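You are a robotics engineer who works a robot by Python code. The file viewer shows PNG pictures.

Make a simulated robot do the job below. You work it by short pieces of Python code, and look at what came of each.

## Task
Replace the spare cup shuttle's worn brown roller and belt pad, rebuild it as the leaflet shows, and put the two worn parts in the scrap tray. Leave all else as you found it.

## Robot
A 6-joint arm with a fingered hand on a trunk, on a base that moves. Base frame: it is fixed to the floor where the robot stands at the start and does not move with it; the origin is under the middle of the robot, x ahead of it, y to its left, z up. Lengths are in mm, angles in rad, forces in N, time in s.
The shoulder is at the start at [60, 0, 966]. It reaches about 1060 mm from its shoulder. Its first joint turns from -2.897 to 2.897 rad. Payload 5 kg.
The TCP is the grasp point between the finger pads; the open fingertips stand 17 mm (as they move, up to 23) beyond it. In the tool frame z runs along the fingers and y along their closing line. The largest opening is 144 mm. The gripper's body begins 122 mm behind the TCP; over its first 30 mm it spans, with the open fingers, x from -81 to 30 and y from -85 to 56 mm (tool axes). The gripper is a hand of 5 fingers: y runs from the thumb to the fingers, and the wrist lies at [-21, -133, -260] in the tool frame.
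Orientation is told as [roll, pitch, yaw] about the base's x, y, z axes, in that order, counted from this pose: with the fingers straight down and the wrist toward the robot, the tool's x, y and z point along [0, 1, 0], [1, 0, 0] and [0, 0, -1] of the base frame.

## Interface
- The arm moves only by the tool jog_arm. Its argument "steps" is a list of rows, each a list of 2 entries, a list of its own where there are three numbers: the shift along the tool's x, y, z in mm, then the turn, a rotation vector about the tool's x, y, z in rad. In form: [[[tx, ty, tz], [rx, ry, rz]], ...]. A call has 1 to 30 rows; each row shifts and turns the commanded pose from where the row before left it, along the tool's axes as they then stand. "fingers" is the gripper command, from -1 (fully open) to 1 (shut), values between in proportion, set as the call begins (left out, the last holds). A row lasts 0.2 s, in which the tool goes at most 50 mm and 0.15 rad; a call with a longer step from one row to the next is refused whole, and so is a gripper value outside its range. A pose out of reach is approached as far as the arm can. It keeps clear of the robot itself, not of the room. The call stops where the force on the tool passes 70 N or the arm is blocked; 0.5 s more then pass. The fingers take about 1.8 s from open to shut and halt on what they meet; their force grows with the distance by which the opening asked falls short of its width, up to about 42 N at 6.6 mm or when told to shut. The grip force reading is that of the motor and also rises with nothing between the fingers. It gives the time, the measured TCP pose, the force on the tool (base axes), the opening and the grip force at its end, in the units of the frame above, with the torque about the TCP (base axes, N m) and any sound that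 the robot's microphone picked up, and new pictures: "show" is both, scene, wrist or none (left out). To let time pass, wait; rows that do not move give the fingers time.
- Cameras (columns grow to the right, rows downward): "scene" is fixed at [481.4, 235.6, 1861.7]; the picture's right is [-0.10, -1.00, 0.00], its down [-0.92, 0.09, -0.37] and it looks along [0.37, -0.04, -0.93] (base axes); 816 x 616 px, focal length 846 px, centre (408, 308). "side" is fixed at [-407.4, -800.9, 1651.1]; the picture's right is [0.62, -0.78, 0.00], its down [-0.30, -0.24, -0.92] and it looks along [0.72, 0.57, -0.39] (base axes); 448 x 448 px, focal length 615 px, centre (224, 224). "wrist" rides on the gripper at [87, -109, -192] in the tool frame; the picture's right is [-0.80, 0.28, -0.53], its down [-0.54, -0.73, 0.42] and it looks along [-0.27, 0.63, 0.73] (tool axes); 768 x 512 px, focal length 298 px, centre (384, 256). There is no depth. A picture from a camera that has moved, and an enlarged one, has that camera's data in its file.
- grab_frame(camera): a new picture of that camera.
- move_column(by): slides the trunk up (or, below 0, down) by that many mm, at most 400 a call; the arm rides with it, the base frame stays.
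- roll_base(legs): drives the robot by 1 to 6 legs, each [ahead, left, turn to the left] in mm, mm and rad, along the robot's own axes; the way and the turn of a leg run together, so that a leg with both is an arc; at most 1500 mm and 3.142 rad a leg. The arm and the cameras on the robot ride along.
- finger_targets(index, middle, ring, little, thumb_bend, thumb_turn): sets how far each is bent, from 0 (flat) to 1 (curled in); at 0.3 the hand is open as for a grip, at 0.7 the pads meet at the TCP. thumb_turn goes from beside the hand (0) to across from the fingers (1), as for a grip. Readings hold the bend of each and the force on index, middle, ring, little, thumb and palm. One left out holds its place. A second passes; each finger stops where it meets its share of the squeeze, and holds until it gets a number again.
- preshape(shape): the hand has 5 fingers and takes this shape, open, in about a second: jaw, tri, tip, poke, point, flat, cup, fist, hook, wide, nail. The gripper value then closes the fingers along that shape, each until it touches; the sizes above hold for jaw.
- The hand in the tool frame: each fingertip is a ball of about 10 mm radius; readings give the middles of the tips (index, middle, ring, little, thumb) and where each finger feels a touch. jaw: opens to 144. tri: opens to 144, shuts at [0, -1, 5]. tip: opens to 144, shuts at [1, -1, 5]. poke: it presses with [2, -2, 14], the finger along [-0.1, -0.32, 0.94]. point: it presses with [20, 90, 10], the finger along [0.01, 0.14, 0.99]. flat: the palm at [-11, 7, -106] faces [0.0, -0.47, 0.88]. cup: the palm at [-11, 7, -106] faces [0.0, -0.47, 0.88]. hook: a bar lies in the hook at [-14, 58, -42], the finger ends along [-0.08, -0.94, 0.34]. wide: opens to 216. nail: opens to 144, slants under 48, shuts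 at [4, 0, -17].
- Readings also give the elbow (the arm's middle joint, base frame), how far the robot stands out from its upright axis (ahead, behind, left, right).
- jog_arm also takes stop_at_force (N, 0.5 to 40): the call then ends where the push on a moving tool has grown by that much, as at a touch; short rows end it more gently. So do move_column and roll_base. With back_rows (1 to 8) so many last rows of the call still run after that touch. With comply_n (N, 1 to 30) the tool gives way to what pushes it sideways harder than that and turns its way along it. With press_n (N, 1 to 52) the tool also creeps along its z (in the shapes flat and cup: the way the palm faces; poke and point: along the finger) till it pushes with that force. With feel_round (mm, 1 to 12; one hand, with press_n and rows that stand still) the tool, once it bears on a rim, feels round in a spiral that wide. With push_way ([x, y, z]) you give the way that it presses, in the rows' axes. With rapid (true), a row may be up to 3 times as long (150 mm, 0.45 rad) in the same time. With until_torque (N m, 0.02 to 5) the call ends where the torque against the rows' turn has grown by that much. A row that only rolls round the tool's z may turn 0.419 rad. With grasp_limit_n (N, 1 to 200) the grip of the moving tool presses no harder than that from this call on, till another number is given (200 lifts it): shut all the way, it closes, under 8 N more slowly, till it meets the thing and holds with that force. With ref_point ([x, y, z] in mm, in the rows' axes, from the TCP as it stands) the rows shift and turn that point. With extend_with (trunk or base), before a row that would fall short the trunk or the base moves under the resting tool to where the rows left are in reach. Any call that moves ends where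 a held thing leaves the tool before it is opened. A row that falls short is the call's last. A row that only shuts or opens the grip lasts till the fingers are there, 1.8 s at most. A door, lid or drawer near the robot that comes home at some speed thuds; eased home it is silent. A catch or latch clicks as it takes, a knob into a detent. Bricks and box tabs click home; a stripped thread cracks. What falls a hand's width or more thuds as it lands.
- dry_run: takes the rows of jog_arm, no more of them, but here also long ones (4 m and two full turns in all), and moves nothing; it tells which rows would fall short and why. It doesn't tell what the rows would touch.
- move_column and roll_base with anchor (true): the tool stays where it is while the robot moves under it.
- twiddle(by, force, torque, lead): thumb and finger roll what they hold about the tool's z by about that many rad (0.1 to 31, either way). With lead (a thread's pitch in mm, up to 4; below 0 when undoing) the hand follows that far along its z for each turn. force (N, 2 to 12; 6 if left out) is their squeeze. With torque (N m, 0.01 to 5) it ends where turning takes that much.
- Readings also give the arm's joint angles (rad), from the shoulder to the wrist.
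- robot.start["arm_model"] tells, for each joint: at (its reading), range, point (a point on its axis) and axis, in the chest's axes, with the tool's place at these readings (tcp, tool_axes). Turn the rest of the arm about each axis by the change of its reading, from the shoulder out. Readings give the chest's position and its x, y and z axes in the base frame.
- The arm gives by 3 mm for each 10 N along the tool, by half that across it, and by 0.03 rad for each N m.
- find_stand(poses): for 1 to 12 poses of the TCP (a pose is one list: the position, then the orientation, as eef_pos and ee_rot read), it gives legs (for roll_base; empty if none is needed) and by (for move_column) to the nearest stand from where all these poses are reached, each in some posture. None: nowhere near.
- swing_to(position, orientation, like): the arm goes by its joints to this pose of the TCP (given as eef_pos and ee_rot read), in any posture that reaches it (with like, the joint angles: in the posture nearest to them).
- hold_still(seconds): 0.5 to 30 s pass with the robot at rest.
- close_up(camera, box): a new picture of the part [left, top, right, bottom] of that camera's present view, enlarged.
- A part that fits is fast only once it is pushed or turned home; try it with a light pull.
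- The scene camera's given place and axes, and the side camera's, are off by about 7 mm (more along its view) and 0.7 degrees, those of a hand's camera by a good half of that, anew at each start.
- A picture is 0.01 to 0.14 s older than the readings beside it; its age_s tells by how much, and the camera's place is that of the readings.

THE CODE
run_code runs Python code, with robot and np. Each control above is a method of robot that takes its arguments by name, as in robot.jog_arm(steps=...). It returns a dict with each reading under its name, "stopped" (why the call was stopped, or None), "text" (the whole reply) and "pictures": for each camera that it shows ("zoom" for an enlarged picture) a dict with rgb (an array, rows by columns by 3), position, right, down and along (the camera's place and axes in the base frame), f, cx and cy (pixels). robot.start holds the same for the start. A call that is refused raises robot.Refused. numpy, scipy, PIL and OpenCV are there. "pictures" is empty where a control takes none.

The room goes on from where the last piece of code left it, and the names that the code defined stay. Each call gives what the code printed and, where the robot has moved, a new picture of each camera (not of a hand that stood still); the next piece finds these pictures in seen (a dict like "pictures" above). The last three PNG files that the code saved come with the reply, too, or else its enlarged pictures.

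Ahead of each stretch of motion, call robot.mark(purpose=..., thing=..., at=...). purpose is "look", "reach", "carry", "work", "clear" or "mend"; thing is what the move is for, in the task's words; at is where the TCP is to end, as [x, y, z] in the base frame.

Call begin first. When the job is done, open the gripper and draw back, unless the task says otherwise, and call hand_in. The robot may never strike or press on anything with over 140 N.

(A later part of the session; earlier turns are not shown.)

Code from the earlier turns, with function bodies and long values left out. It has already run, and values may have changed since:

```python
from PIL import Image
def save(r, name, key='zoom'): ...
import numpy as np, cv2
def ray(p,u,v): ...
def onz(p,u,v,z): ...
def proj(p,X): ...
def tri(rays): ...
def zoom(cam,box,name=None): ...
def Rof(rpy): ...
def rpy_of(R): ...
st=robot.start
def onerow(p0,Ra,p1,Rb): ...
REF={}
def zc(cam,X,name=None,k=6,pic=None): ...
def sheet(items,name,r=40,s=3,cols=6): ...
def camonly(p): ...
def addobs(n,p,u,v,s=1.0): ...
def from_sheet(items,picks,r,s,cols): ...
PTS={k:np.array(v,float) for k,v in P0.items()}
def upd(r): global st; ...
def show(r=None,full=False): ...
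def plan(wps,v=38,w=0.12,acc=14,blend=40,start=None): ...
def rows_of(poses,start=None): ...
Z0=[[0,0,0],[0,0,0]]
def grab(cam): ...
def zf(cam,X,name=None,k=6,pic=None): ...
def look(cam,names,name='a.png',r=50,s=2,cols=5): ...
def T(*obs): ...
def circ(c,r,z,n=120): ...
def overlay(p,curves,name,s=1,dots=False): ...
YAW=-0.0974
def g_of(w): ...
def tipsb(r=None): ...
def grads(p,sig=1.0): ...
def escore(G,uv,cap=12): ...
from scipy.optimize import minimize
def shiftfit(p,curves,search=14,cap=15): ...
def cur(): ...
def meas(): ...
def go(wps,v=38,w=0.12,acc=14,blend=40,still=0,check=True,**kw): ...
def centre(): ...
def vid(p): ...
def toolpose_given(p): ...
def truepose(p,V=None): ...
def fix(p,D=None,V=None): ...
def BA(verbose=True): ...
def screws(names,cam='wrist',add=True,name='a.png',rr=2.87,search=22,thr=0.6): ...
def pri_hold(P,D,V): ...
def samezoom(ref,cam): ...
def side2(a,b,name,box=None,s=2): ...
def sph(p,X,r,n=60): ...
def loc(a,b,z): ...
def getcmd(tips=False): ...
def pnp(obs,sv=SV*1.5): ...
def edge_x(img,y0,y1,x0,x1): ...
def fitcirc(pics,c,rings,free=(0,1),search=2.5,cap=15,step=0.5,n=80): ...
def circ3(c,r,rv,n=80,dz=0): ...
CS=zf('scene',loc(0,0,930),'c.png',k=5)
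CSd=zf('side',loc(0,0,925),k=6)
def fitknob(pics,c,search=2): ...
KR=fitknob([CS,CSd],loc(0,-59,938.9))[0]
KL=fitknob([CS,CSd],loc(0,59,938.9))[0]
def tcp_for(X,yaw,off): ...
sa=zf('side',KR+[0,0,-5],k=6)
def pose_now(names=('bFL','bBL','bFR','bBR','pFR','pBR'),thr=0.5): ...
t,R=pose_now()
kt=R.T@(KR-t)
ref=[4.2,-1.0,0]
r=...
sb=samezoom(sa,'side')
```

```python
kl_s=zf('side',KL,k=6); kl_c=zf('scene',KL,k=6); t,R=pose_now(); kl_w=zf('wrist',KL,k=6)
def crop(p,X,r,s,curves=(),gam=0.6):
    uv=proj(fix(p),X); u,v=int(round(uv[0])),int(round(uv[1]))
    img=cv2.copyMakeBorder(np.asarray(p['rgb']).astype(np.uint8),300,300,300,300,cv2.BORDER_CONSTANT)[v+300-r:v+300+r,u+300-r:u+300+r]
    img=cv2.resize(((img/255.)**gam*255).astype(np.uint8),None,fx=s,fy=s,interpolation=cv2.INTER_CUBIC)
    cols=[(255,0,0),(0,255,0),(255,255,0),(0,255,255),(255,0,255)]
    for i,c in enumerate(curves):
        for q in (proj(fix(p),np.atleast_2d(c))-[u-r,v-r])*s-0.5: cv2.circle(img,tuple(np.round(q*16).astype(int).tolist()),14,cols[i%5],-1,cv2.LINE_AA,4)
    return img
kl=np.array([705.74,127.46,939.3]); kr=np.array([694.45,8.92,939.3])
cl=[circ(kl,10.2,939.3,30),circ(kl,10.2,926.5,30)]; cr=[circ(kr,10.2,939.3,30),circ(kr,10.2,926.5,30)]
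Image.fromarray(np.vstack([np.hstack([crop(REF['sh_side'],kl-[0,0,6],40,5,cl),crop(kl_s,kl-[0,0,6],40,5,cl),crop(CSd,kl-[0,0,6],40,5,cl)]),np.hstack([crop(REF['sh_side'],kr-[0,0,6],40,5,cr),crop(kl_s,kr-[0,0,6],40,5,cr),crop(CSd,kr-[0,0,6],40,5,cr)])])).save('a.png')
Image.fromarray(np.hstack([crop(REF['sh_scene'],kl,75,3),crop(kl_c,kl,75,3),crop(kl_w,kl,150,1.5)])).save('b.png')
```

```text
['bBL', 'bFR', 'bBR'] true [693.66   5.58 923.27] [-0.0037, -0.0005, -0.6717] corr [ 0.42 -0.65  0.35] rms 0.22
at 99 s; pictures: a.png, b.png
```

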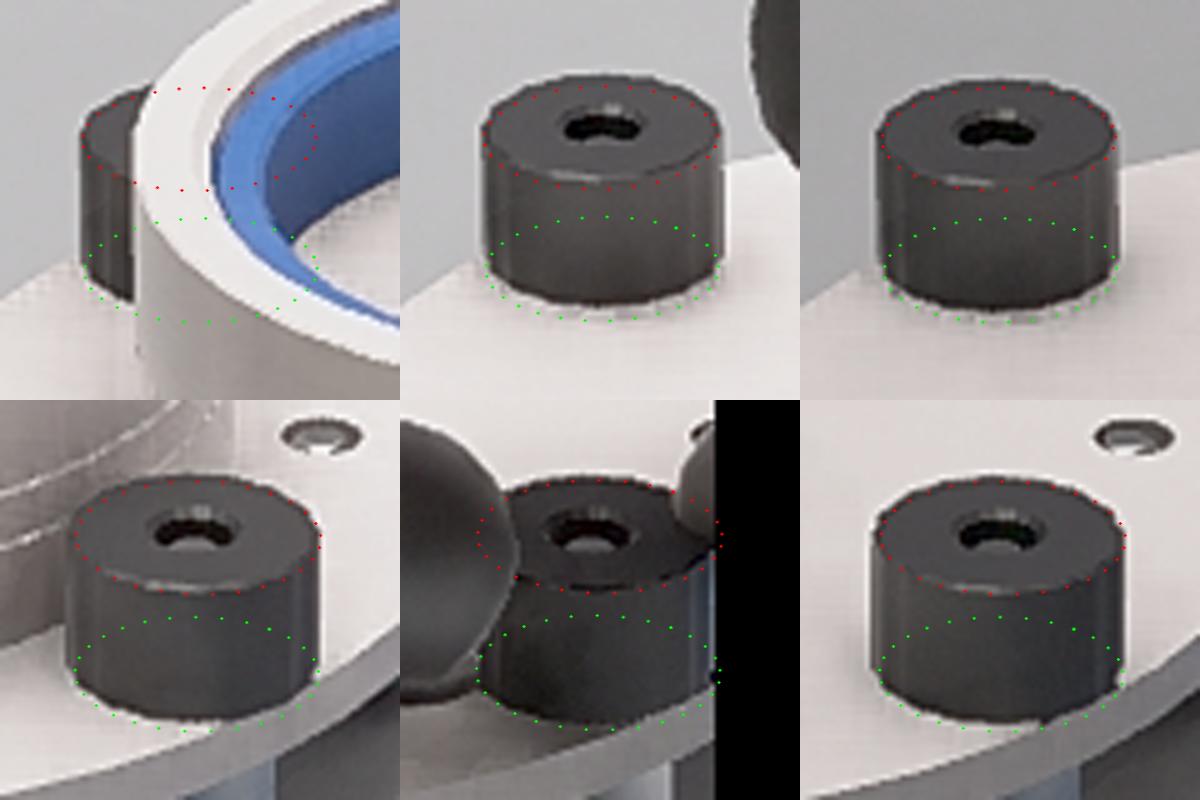

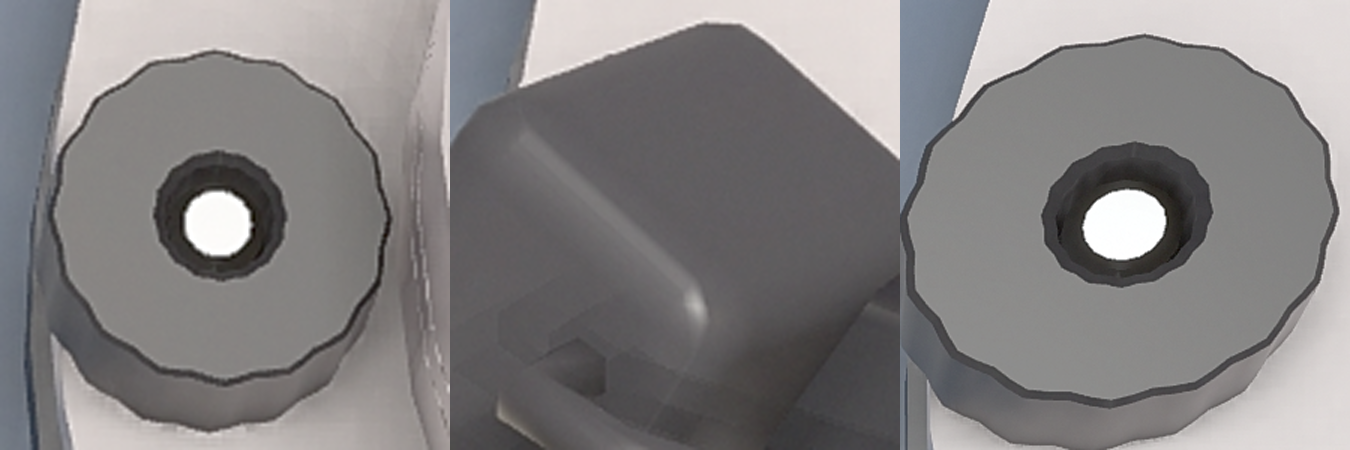

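```python
KW=[zf('wrist',KR,k=6)]; KS=[zf('side',KR+[0,0,-5],k=6)]
def twist(total,lift,first=0.0,ref=(4.0,-1.5,0),wmax=0.145,still=3,**kw):
    n=int(np.ceil(abs(total)/wmax+0.9)); wgt=np.ones(n); wgt[0]=wgt[-1]=0.55; wgt/=wgt.sum()
    rows=[[[0,0,-lift*a-(first if i==0 else 0)],[0,0,total*a]] for i,a in enumerate(wgt)]
    r=upd(robot.jog_arm(steps=rows+[Z0]*still,ref_point=list(map(float,ref)),**kw)); show(r); print(r.get('touch'),r.get('mean force')); return r
r=twist(-1.7,1.3,first=0.5)
t,R=pose_now()
KW.append(zf('wrist',KR,k=6)); KS.append(zf('side',KR+[0,0,-5],k=6))
Image.fromarray(np.vstack([np.hstack([crop(p,kr-[0,0,3],120,2) for p in KW[-2:]]),np.hstack([crop(p,kr-[0,0,16],80,3,cr) for p in KS[-2:]])])).save('a.png')
```

```text
t 102.6 pos [698.0, 9.8, 924.8] rot [0.0, 0.002, 1.026] F [1.7, -0.8, -1.8] T [-0.04, 0.01, -0.04] w 11.9 gf 14.0 stop None
  ff [10.9, 0.0, 0.0, 0.1, 10.4, 0.0] tips [[5.6, 15.1, -14.4], [-12.6, -3.3, -82.0], [-35.5, -5.7, -92.8], [-51.8, -7.7, -99.7], [4.1, -19.1, -17.9]]
[[3.4, 8.4, -13.3], None, None, None, [2.8, -12.1, -10.6]] [2.31, -0.16, -1.71]
['bFL', 'bBL', 'bFR', 'pFR', 'pBR'] true [697.67   9.98 926.14] [-0.0004, 0.0001, 1.0278] corr [-0.93 -0.38  0.29] rms 0.57
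at 103 s; pictures: scene, wrist, side, a.png
```

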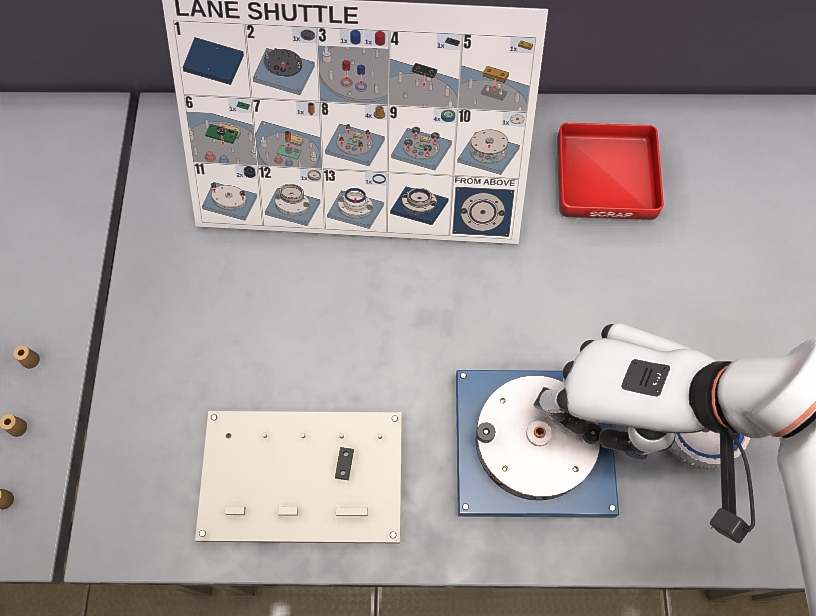

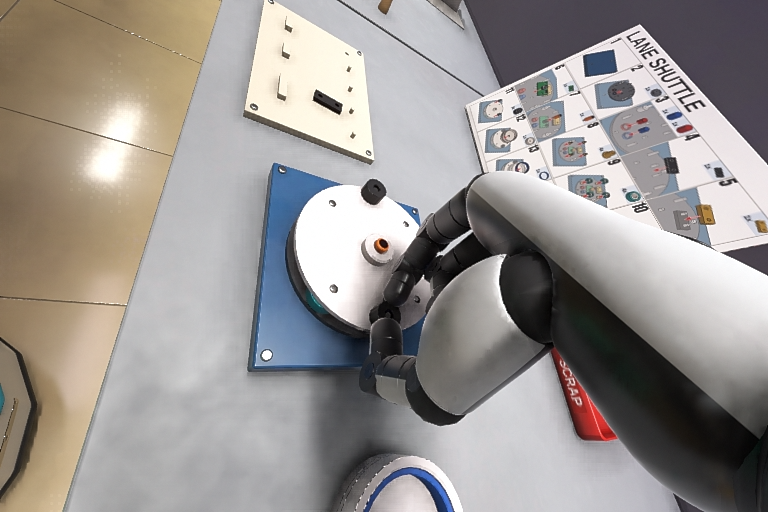

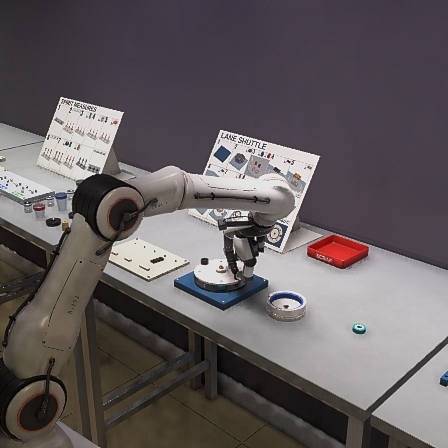

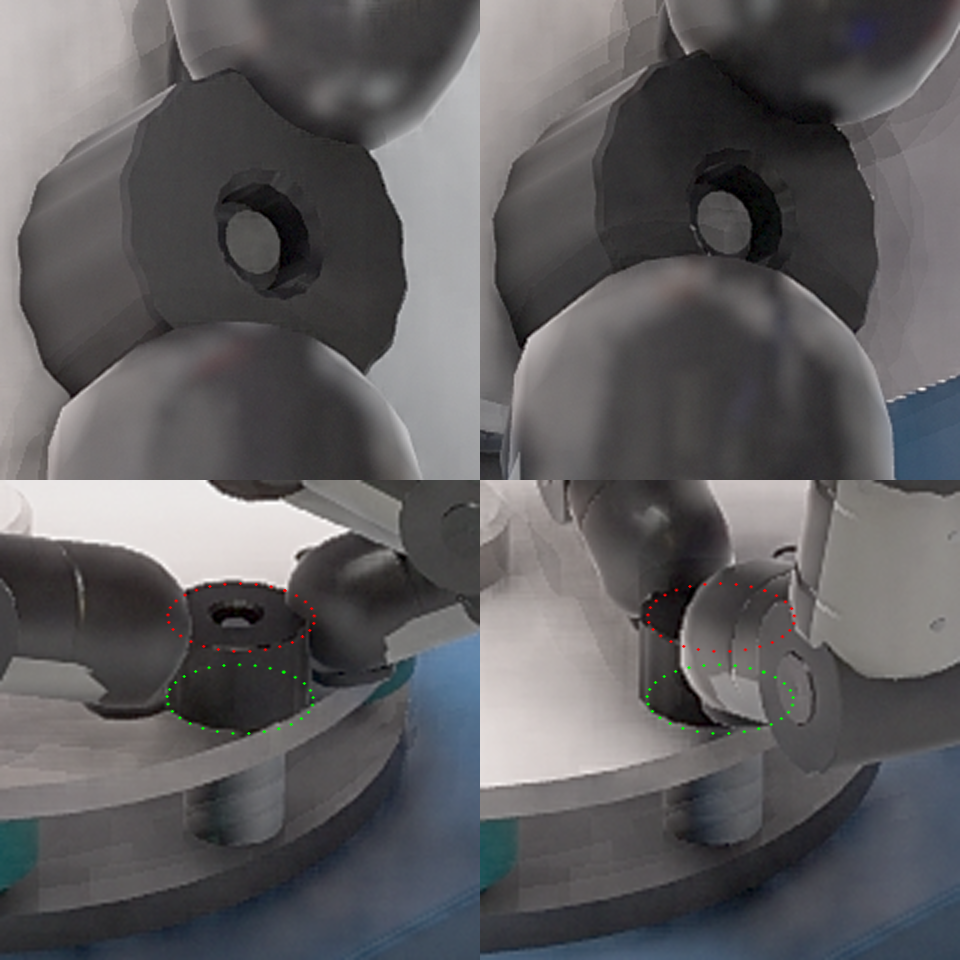

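```python
def knurl(c,ph,r0=10.05,a=0.33,n=256,z=None):
    t=np.linspace(0,2*np.pi,n); f=np.abs(((t-ph)/(2*np.pi/16))%1-0.5)*2   # 1 at the vertex
    r=r0+a*f
    return np.stack([c[0]+r*np.cos(t),c[1]+r*np.sin(t),np.full(n,c[2] if z is None else z)],1)
def polar(p,c,r0=8.5,r1=12,nr=50,nt=768):
    t=np.linspace(0,2*np.pi,nt,endpoint=False); rr=np.linspace(r1,r0,nr)
    X=np.stack([c[0]+np.outer(rr,np.cos(t)),c[1]+np.outer(rr,np.sin(t)),np.full((nr,nt),c[2])],-1)
    uv=proj(fix(p),X.reshape(-1,3)).reshape(nr,nt,2).astype(np.float32)-0.5
    img=cv2.remap(np.asarray(p['rgb']).astype(np.uint8),uv[...,0],uv[...,1],cv2.INTER_CUBIC)
    img=((img/255.)**0.5*255).astype(np.uint8); img=cv2.resize(img,(1152,110))
    for k in range(17):
        x=int(((YAW+k*2*np.pi/16)%(2*np.pi))/(2*np.pi)*1152); img[:12,x:x+2]=(255,0,0); img[-12:,x:x+2]=(255,0,0)
    return img
rows_=[]
for nm,p,c in (('L start',REF['sh_scene'],kl),('R start',REF['sh_scene'],kr),('L after twiddle',CS,kl),('R before',CS,kr),('R yaw-.67',KW[0],kr),('R yaw1.03',KW[1],kr)):
    cc,s=fitcirc([p],c,[(4.05,0)],search=1.2,step=0.2,n=40); print(nm,cc,s)
    im=polar(p,cc); cv2.putText(im,nm,(5,100),cv2.FONT_HERSHEY_SIMPLEX,0.6,(255,255,0),1); rows_.append(im)
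Image.fromarray(np.vstack(rows_)).save('a.png')
```

```text
L start [706.27 127.66 939.3 ] 0.935026778752826
R start [694.7    9.15 939.3 ] 0.856969603898192
L after twiddle [705.83 127.43 939.3 ] 0.9334057219055115
R before [694.47   8.91 939.3 ] 0.861527698227292
R yaw-.67 [694.01   8.75 939.3 ] 0.28929424251143465
R yaw1.03 [693.13   9.39 939.3 ] 0.2214343950296159
at 103 s; pictures: a.png
```

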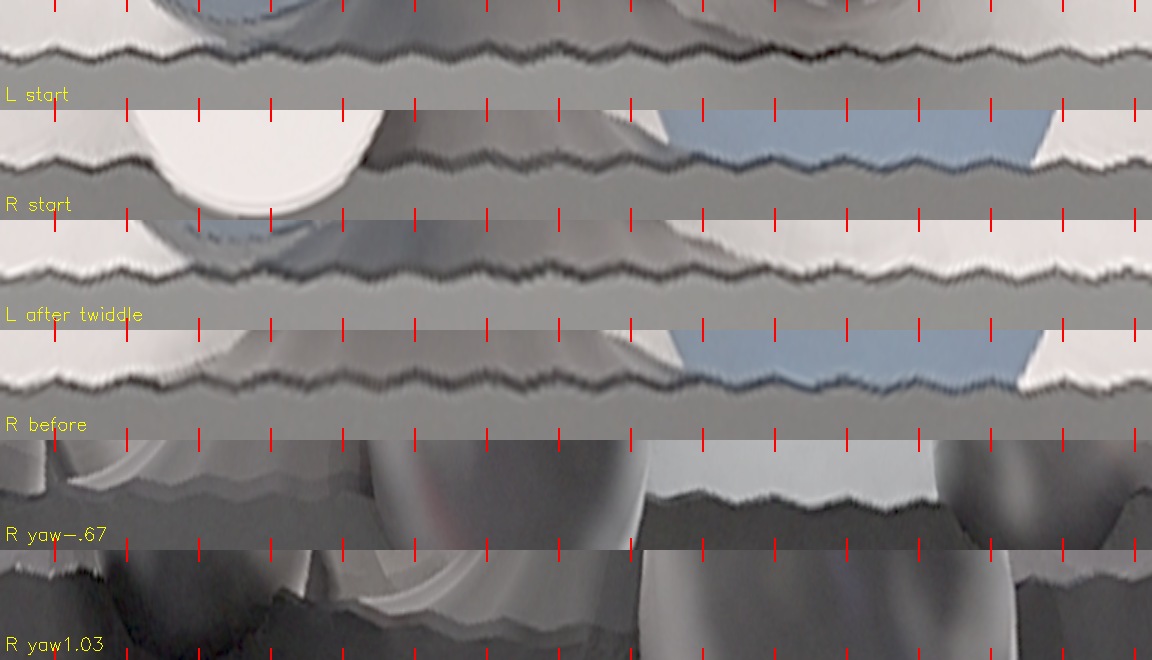

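```python
def boost(p,g=0.5,mx=110):
    q=dict(p); q['rgb']=np.clip((np.asarray(p['rgb']).astype(float)/mx)**g*255,0,255); return q
def fitknurl(p,c,cap=4,search=1.2):
    G=grads(boost(p),1.0); F=fix(p)
    def sc(x):
        cc=c+np.array([x[0],x[1],0])
        return -(escore(G,proj(F,knurl(cc,x[2],9.85,0.3)),cap)+escore(G,proj(F,knurl(cc,x[2],10.2,0.3,z=cc[2]-0.45)),cap)+0.4*escore(G,proj(F,circ(cc,4.05,cc[2],50)),cap))
    g=np.arange(-search,search+.01,0.2)
    res=sorted((sc([a,b,ph]),a,b,ph) for a in g for b in g for ph in YAW+np.arange(8)*2*np.pi/128)
    s=minimize(sc,res[0][1:],method='Nelder-Mead'); return c+np.array([s.x[0],s.x[1],0]),((s.x[2]-YAW)%(np.pi/8)),-s.fun
ims=[]
for nm,p,c in (('R before',CS,kr),('L after',CS,kl),('R -.67',KW[0],kr),('R 1.03',KW[1],kr)):
    cc,ph,s=fitknurl(p,c); pt,s2=fitcirc([boost(p)],cc-[0,0,2],[(2.0,0)],search=1.2,step=0.2,n=30); print(nm,cc,round(ph,3),round(s,2),'post',pt,round(s2,2))
    if p['cam']=='wrist': ims.append(crop(p,cc-[0,0,3],120,2.5,[knurl(cc,ph+YAW,9.85,0.3,n=17)],gam=0.45))
Image.fromarray(np.hstack(ims)).save('a.png')
```

```text
R before [694.45   8.92 939.3 ] 0.392 2.24 post [694.45   8.95 937.3 ] 0.99
L after [705.97 127.22 939.3 ] 0.35 2.24 post [705.75 127.46 937.3 ] 0.97
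R -.67 [694.01   8.92 939.3 ] 0.023 1.59 post [694.03   8.74 937.3 ] 0.87
R 1.03 [694.3    9.72 939.3 ] 0.148 1.49 post [694.32   9.72 937.3 ] 0.91
at 103 s; pictures: a.png
```

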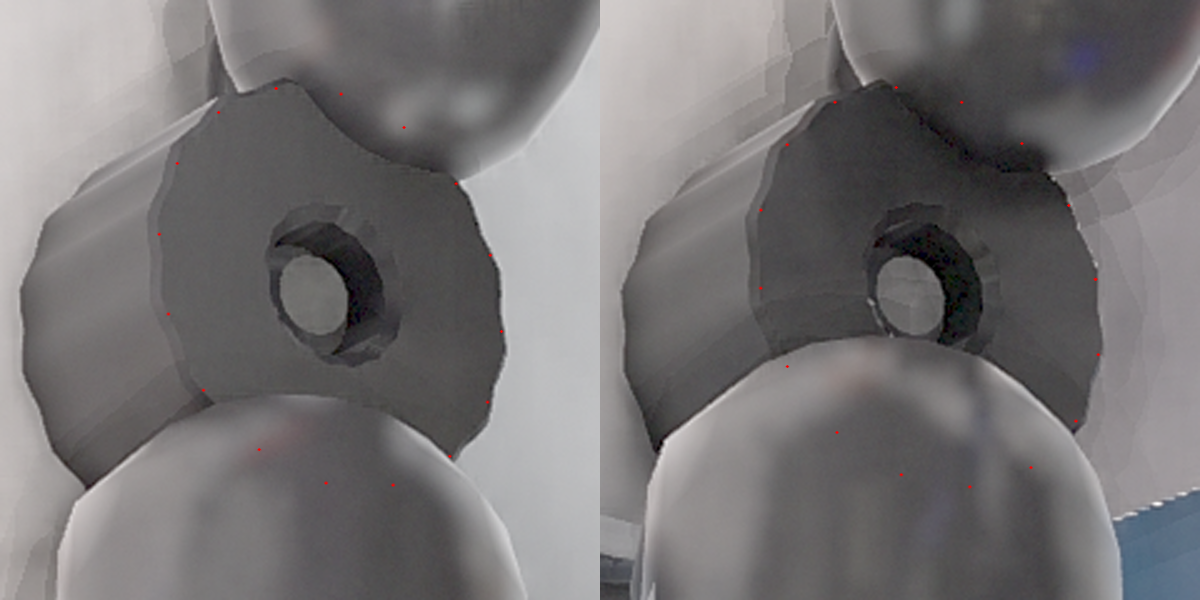

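```python
z1=zoom('side',[50,95,125,170]); overlay(dict(z1,cam='side'),[],'a.png',s=2.3)
zl=zoom('scene',[228,163,262,189],'b.png')
wl=zoom('wrist',[480,130,608,215]); overlay(dict(wl,cam='wrist'),[],'c.png',s=1.3)
```

```text
at 103 s; pictures: a.png, b.png, c.png
```

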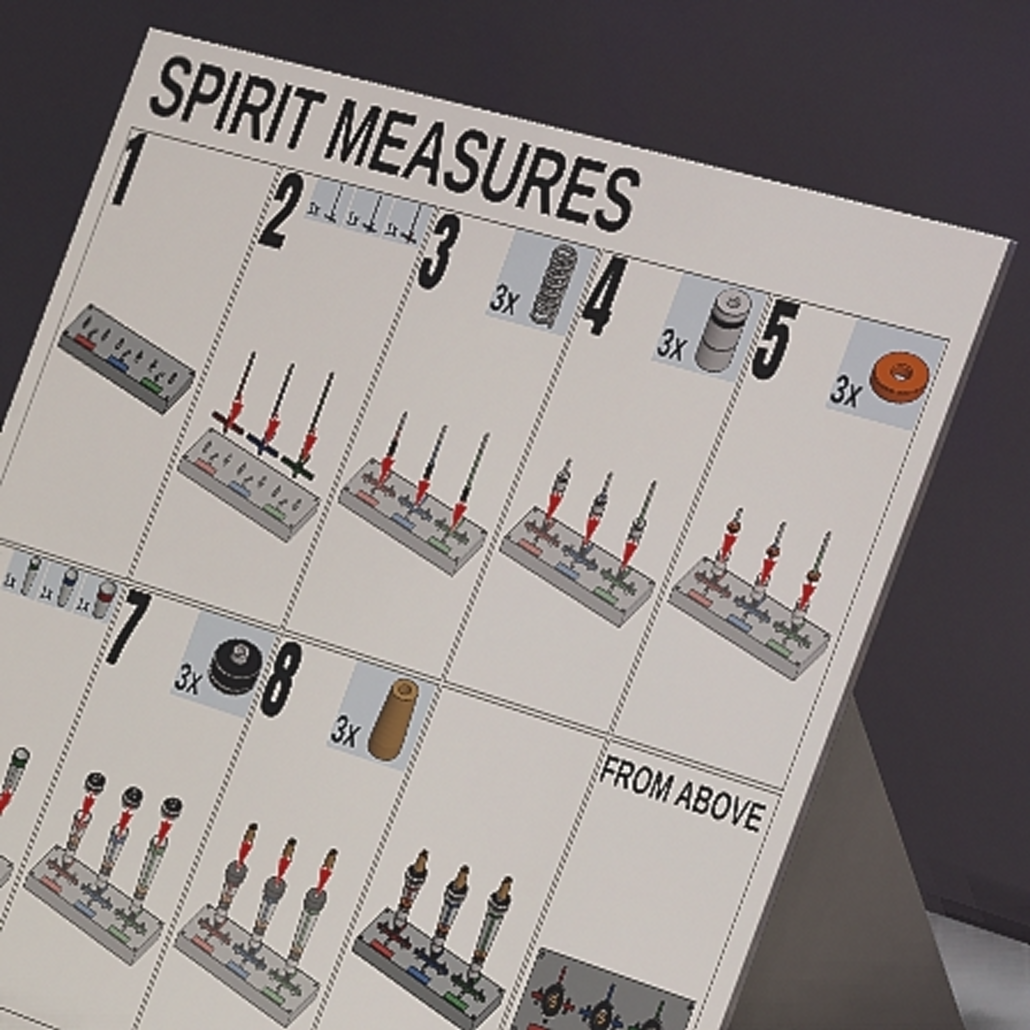

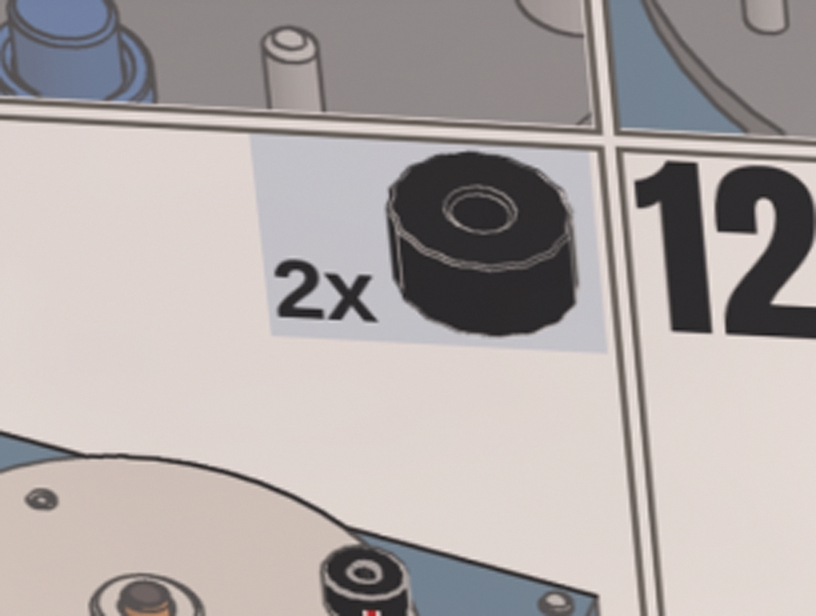

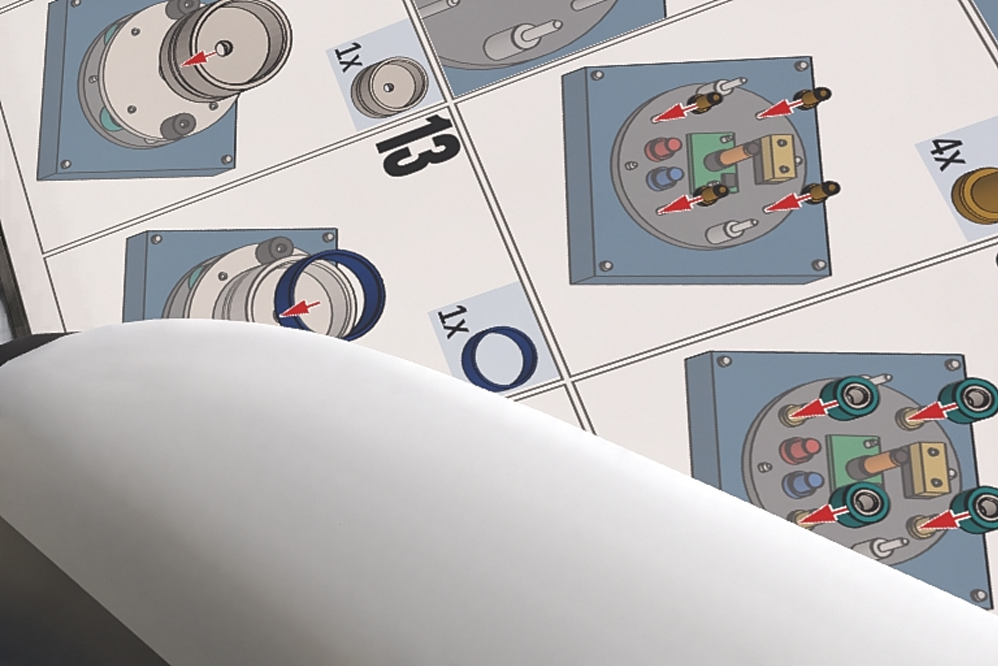

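```python
def knob_rise(cam_pic,c):
    cc,s=fitcirc([boost(cam_pic)],c,[(4.05,0),(3.2,-0.85)],search=1.4,step=0.2,n=40,cap=6); pt,s2=fitcirc([boost(cam_pic)],cc-[0,0,2],[(2.0,0)],search=1.4,step=0.2,n=30)
    o=fix(cam_pic)['position']; d=(o-cc)[:2]/(o-cc)[2]; dz=2+((pt-cc)[:2]@d)/(d@d); lat=np.cross(d/np.linalg.norm(d),(pt-cc)[:2])
    return cc,round(float(dz),2),round(float(lat),2),round(s,2),round(s2,2)
for p in KW: print(knob_rise(p,kr))
def arc(c,y0,y1,z0,z1,off,n=None):
    n=n or max(2,int(abs(y1-y0)/0.2)); out=[]
    for a in np.linspace(0,1,n+1)[1:]:
        y=y0+(y1-y0)*a; q=tcp_for(c,y,off); q[2]=z0+(z1-z0)*a; out.append((q,[0,0,y]))
    return out
KOFF=(3.6,-1.5)
robot.mark(purpose='reach',thing='right knob',at=tcp_for(kr,-1.1,KOFF)[:2].tolist()+[921.5])
r=upd(robot.jog_arm(steps=[Z0]*3,fingers=g_of(30))); show(r)
r=go(arc(kr,1.03,-1.1,926,922.5,KOFF),v=38,w=0.145,acc=20)
t,R=pose_now(); wk=zf('wrist',kr,k=6); KW.append(wk); KS.append(zf('side',KR+[0,0,-5],k=6)); print(knob_rise(wk,kr),fitknurl(wk,kr),R.T@(kr-t))
Image.fromarray(np.hstack([crop(wk,kr-[0,0,3],120,2),crop(KS[-1],kr-[0,0,16],80,3,cr)])).save('a.png')
```

```text
(array([694.03,   8.79, 939.3 ]), 1.94, 0.02, np.float64(0.7), np.float64(0.87))
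(array([694.65,   9.89, 939.3 ]), 2.47, 0.04, np.float64(0.64), np.float64(0.91))
t 104.4 pos [697.8, 9.5, 925.0] rot [0.0, 0.002, 1.026] F [-0.4, 0.3, 0.3] T [-0.01, -0.02, -0.01] w 30.3 gf 0.1 stop None
  ff [0.0, 0.0, 0.1, 0.0, 0.0, 0.0] tips [[2.5, 25.1, -15.7], [-11.7, -5.2, -66.3], [-35.4, -9.7, -78.5], [-52.5, -10.4, -88.1], [2.9, -26.4, -18.1]]
t 108.4 pos [693.1, 6.5, 924.2] rot [0.002, -0.003, -1.1] F [0.0, -0.5, -0.6] T [-0.01, 0.02, 0.01] w 30.3 gf 0.1 stop None
  ff [0.0, 0.0, 0.1, 0.0, 0.0, 0.0] tips [[2.5, 25.1, -15.7], [-11.7, -5.2, -66.3], [-35.4, -9.7, -78.5], [-52.5, -10.4, -88.1], [2.9, -26.4, -18.1]]
['bBL', 'bBR'] true [693.17   5.75 924.71] [-0.0003, -0.0031, -1.0994] corr [ 1.22 -2.26  0.67] rms 0.07
(array([693.82,   8.9 , 939.3 ]), 2.2, 0.02, np.float64(0.67), np.float64(0.82)) (array([693.89,   9.11, 939.3 ]), np.float64(0.15750065392076523), np.float64(2.1429220226280954)) [  2.58  -2.2  -14.6 ]
at 108 s; pictures: scene, wrist, side, a.png
```

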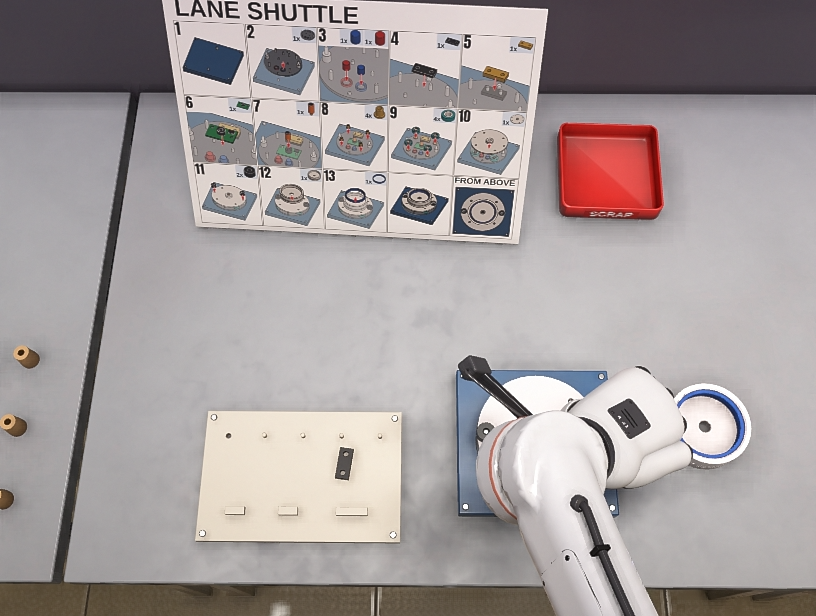

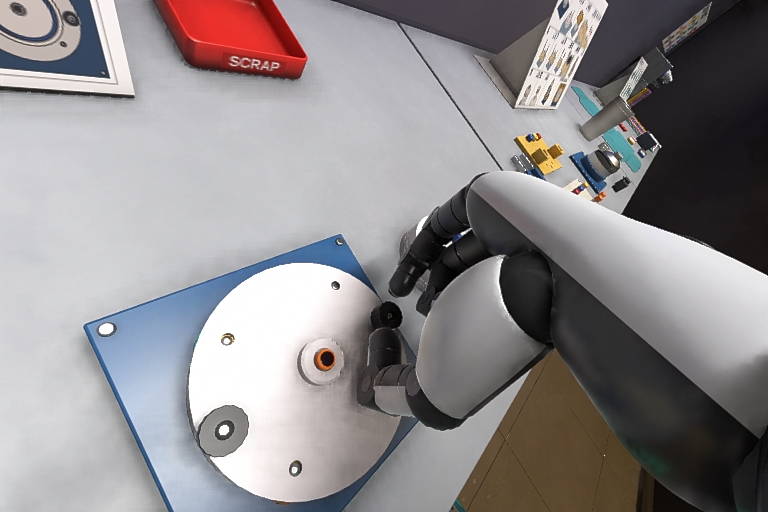

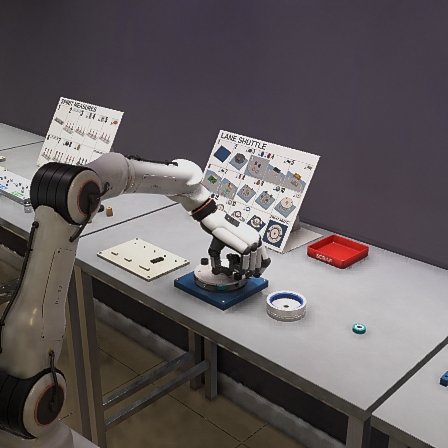

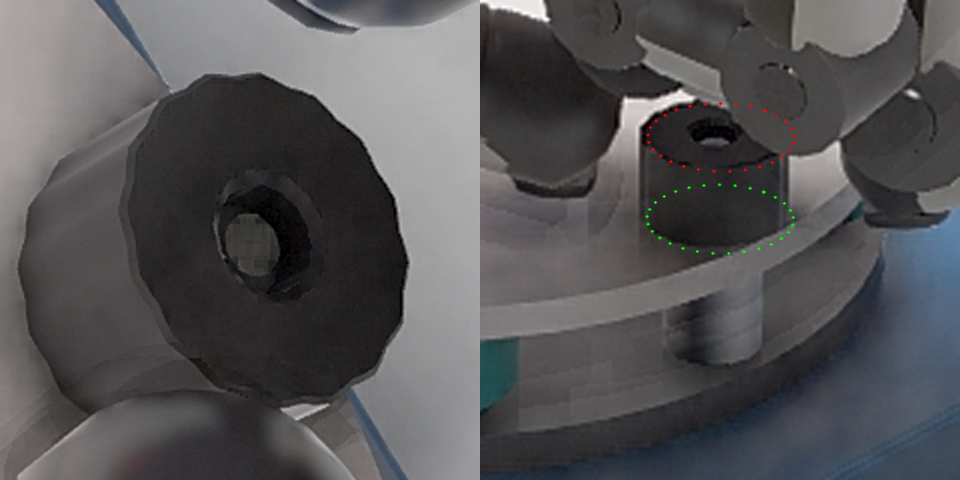

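```python
robot.mark(purpose='work',thing='right knob',at=tcp_for(kr,1.1,KOFF)[:2].tolist()+[923])
r=upd(robot.jog_arm(steps=[[[-0.9,-0.6,2.3],[0,0,0]]]+[Z0]*4,fingers=1,grasp_limit_n=12)); show(r); print(r.get('touch'))
r=twist(-2.2,0.8,first=0.3,ref=(3.7,-1.4,0))
t,R=pose_now(); wk=zf('wrist',kr,k=6); KW.append(wk); KS.append(zf('side',KR+[0,0,-5],k=6)); print(knob_rise(wk,kr),fitknurl(wk,kr),R.T@(kr-t))
Image.fromarray(np.hstack([crop(wk,kr-[0,0,3],120,2),crop(KS[-1],kr-[0,0,16],80,3,cr)])).save('a.png')
```

```text
t 109.8 pos [691.1, 5.1, 921.0] rot [0.0, -0.002, -1.1] F [0.2, -0.8, -0.2] T [0.03, -0.04, -0.04] w 14.1 gf 12.3 stop None
  ff [10.0, 0.0, 0.0, 0.1, 9.6, 0.0] tips [[4.0, 15.2, -16.0], [-12.2, -6.4, -74.4], [-35.1, -9.6, -83.6], [-51.4, -9.1, -93.1], [3.2, -21.5, -17.5]]
[[4.4, 8.9, -16.6], None, None, None, [3.4, -12.7, -18.5]]
t 113.9 pos [698.3, 9.2, 920.3] rot [-0.003, -0.001, 1.102] F [6.6, 1.6, 0.2] T [0.03, 0.07, -0.02] w 13.0 gf 12.0 stop None
  ff [13.3, 0.0, 0.1, 0.0, 8.4, 0.0] tips [[3.0, 15.9, -15.3], [-12.2, -3.6, -83.6], [-35.9, -5.5, -93.8], [-52.1, -8.5, -99.3], [3.8, -19.9, -17.5]]
[[3.7, 9.3, -14.1], None, None, None, [3.4, -11.0, -17.3]] [5.21, 2.45, 0.47]
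['bFL', 'bBL', 'bFR', 'pFR', 'pBR'] true [697.09   9.52 922.46] [-0.0038, -0.0022, 1.1033] corr [-1.36 -1.67  1.04] rms 0.45
(array([694.3 ,   9.68, 939.3 ]), 2.54, 0.02, np.float64(0.71), np.float64(0.97)) (array([694.2 ,   9.69, 939.3 ]), np.float64(0.31613079602804395), np.float64(1.56302034142986)) [  2.02  -1.69 -16.85]
at 114 s; pictures: scene, wrist, side, a.png
```

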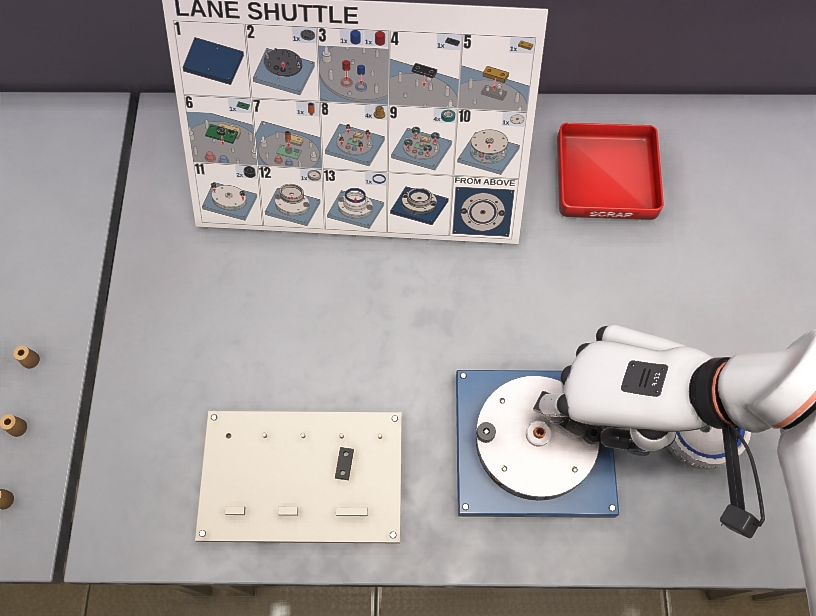

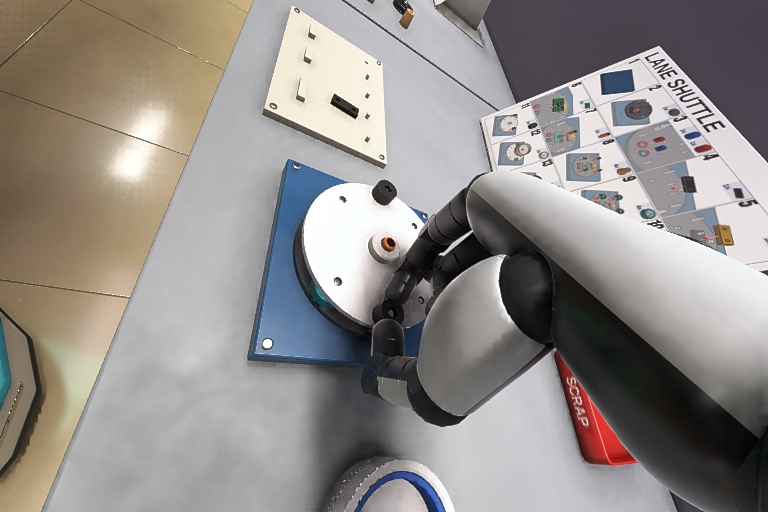

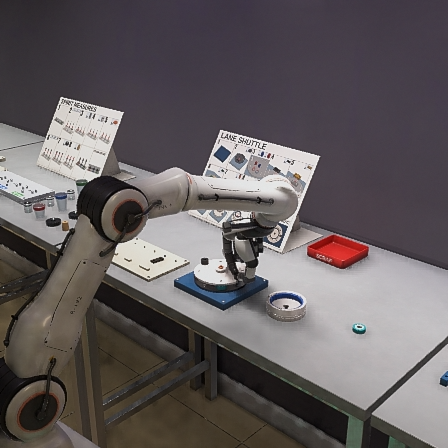

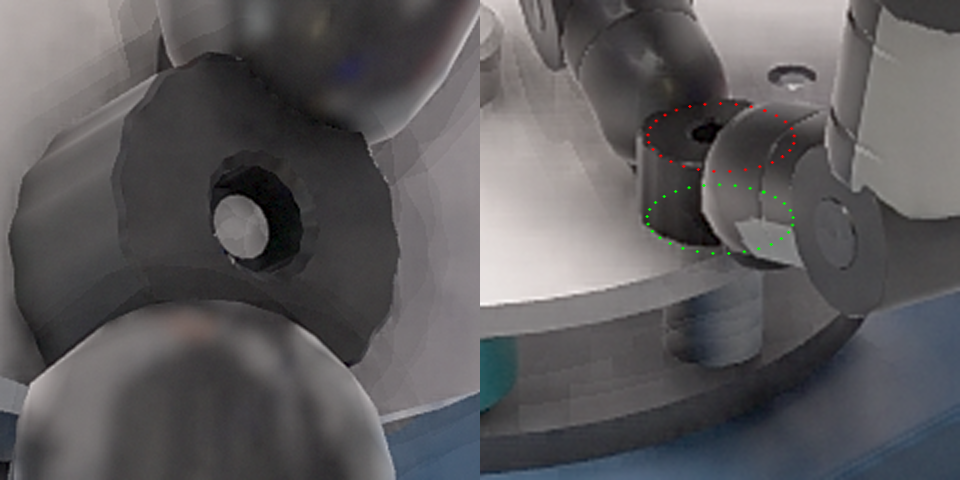

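```python
kr=np.array([694.3,9.3,939.8])
r=upd(robot.jog_arm(steps=[Z0]*2,fingers=g_of(23))); show(r)
r=go(arc(kr,1.1,0.2,922.5,923,(3.0,-0.8)),v=38,w=0.145,acc=20,still=1)
def knob_state(c,show_=True):
    t,R=pose_now(); wk=zf('wrist',c,k=6); KW.append(wk)
    cc,dz,lat,s,s2=knob_rise(wk,c); ph=fitknurl(wk,cc)[1]
    print('knob',cc,'dz',dz,'lat',lat,s,s2,'phase',round(ph,3),'in tool',R.T@(cc-t)); 
    if show_:
        ks=zf('side',c+[0,0,-5],k=6); KS.append(ks)
        Image.fromarray(np.hstack([crop(wk,c-[0,0,3],160,1.5),crop(ks,c-[0,0,8],80,3,[circ(c,10.2,939.3,30),circ(c,10.2,926.5,30)])])).save('a.png')
    return cc,t,R
cc,t,R=knob_state(kr); print(getcmd(True))
```

```text
t 116.5 pos [699.5, 8.5, 923.0] rot [0.001, 0.001, 1.103] F [-0.3, -0.7, -0.8] T [0.01, 0.02, 0.0] w 24.3 gf 0.2 stop None
  ff [0.0, 0.0, 0.0, 0.1, 0.0, 0.1] tips [[4.0, 22.7, -16.3], [-13.0, -5.4, -68.6], [-35.4, -10.5, -80.3], [-51.7, -11.8, -88.6], [2.4, -22.8, -18.1]]
t 118.5 pos [695.5, 6.3, 923.5] rot [0.001, -0.001, 0.198] F [-0.1, -1.4, 0.4] T [0.01, 0.02, 0.0] w 24.2 gf 0.0 stop None
  ff [0.1, 0.1, 0.0, 0.0, 0.1, 0.1] tips [[4.0, 22.7, -16.3], [-12.5, -5.3, -66.0], [-35.2, -10.1, -78.8], [-51.9, -10.8, -88.1], [2.4, -22.8, -18.1]]
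['bFL', 'bBL', 'bFR', 'bBR', 'pBR'] true [694.97   7.47 924.66] [-0.0019, 0.0007, 0.1974] corr [-0.54 -0.44  1.63] rms 2.93
knob [694.44   8.9  939.8 ] dz 2.55 lat 0.04 0.74 0.9 phase 0.325 in tool [  1.48  -0.25 -15.15]
(array([695.8,   6.5, 923. ]), array([[-0.2 ,  0.98,  0.  ],
       [ 0.98,  0.2 ,  0.  ],
       [-0.  ,  0.  , -1.  ]]), array([[  3.98,  23.12, -16.33],
       [-13.07,  -5.16, -67.33],
       [-34.89,  -9.93, -79.33],
       [-52.01, -11.03, -88.33],
       [  2.8 , -23.03, -18.34]]))
at 118 s; pictures: scene, wrist, side, a.png
```

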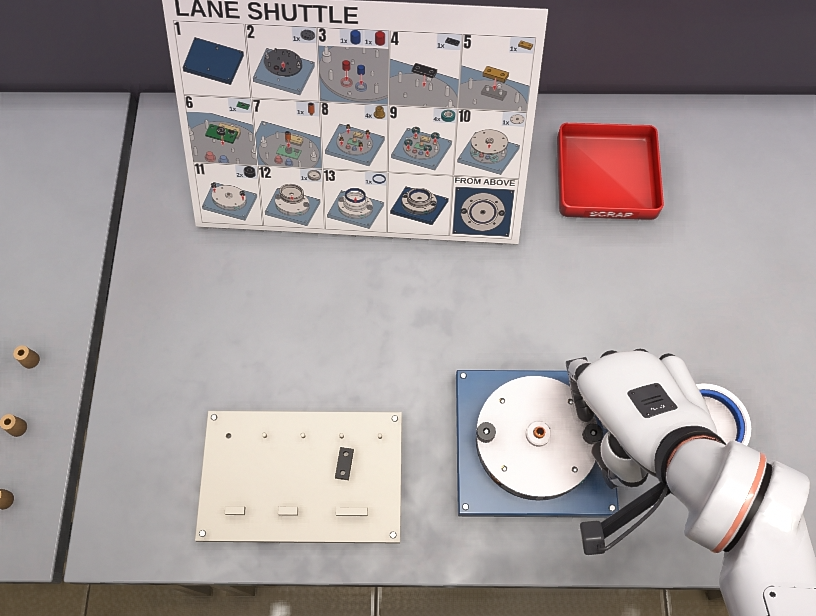

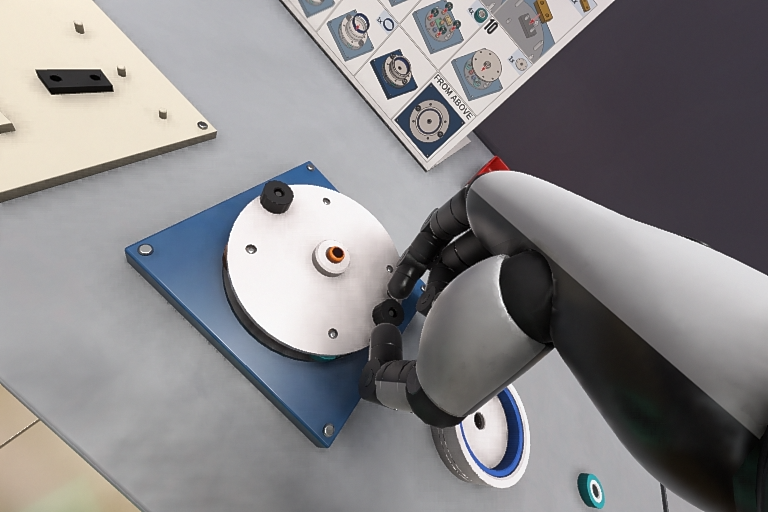

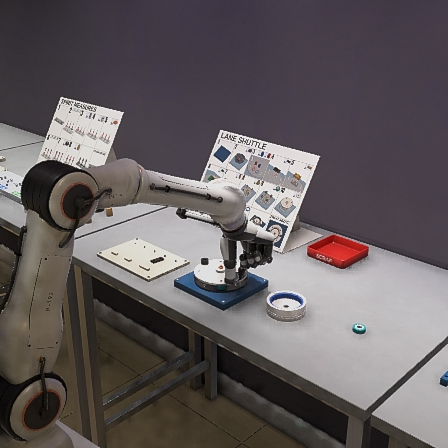

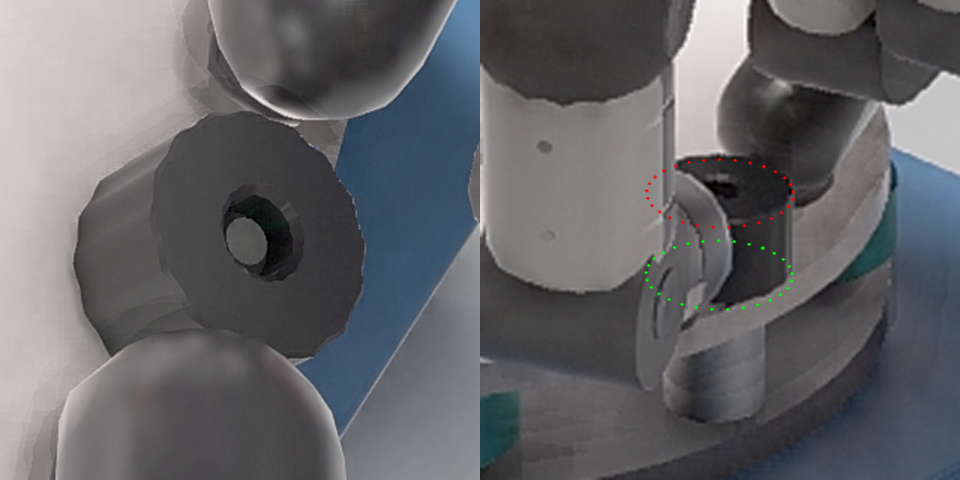

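```python
def pose_now(names=('bFL','bBL','bFR','bBR','pFR','pBR'),thr=0.5,quiet=False):
    import io,contextlib
    with contextlib.redirect_stdout(io.StringIO()): o=screws(list(names),name=None,add=False,thr=thr)
    def err(ob):
        with contextlib.redirect_stdout(io.StringIO()): pnp(ob)
        return np.sqrt(np.mean([np.sum((proj(fix(z),PTS[n])-uv)**2) for n,z,uv in ob]))
    if len(o)>=4 and err(o)>1.3:
        i=int(np.argmin([err(o[:i]+o[i+1:]) for i in range(len(o))])); o=o[:i]+o[i+1:]
    if not o:
        f=grab('wrist'); print('no screws'); return truepose(f)
    print([x[0] for x in o],end=' '); return pnp(o)
cc,t,R=knob_state(kr,False); k0=(R.T@(cc-t))[:2]; z_true=t[2]
def loop_pts(Tc,Ic,sgn,dl=3.5,th=45):
    a=np.radians([-th,-th/2,0,th/2,th])*sgn
    A=[np.array(Tc)+(19.8-dl)*np.array([np.sin(x),np.cos(x)]) for x in a]
    B=[np.array(Ic)+(18.8-dl)*np.array([np.sin(x),-np.cos(x)]) for x in -a]
    return A+[(A[-1]+B[0])/2]+B+[(B[-1]+A[0])/2]
def spin(k_now,k_end,n,sgn,rise=0,dz0=0,dl=3.5,th=45,tips=None):
    """sgn +1 undoes. k: the nut's axis in the tool frame."""
    tp=np.array(tips if tips is not None else st['fingertips']); L=loop_pts(tp[4,:2],tp[0,:2],sgn,dl,th)
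    P=[np.array(k_now),L[-1]*0.6+L[0]*0.2+np.array(k_now)*0.2]+(L*n)[:-1]+[L[-1]*0.5+np.array(k_end)*0.5,np.array(k_end)]
    rows=[[[float(a[0]-b[0]),float(a[1]-b[1]),(dz0 if i==0 else 0)-rise/(len(P)-1)],[0,0,0]] for i,(a,b) in enumerate(zip(P[:-1],P[1:]))]
    assert len(rows)<=30
    r=upd(robot.jog_arm(steps=rows)); show(r); return r
robot.mark(purpose='work',thing='right knob',at=[695.5,6.3,924])
r=spin(k0,(3.2,0),2,+1,rise=0.5,dz0=z_true-922.3)
cc,t,R=knob_state(kr+[0,0,1])
```

```text
['bFL', 'bBL', 'bFR', 'pBR'] true [695.19   7.55 924.24] [-0.0, 0.0006, 0.1989] corr [-0.32 -0.36  1.21] rms 0.53
knob [694.37   9.05 939.8 ] dz 2.58 lat -0.03 0.75 0.9 phase 0.325 in tool [  1.63  -0.52 -15.56]
t 124.1 pos [695.2, 4.9, 921.2] rot [0.001, 0.004, 0.204] F [0.0, 0.5, 0.0] T [-0.01, 0.03, 0.0] w 21.4 gf 0.0 stop None
  ff [0.1, 0.0, 0.0, 0.1, 0.1, 0.1] tips [[4.3, 20.4, -17.3], [-12.5, -5.3, -66.0], [-35.2, -10.1, -78.8], [-51.9, -10.8, -88.1], [2.9, -22.3, -17.4]]
['bFL', 'bBL', 'bFR', 'pBR'] true [695.01   6.93 922.73] [-0.002, 0.0061, 0.2031] corr [0.35 0.35 1.61] rms 0.62
knob [694.21   9.22 940.8 ] dz 3.04 lat 0.05 0.75 0.71 phase 0.051 in tool [  2.37  -0.43 -18.07]
at 124 s; pictures: scene, wrist, side, a.png
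```

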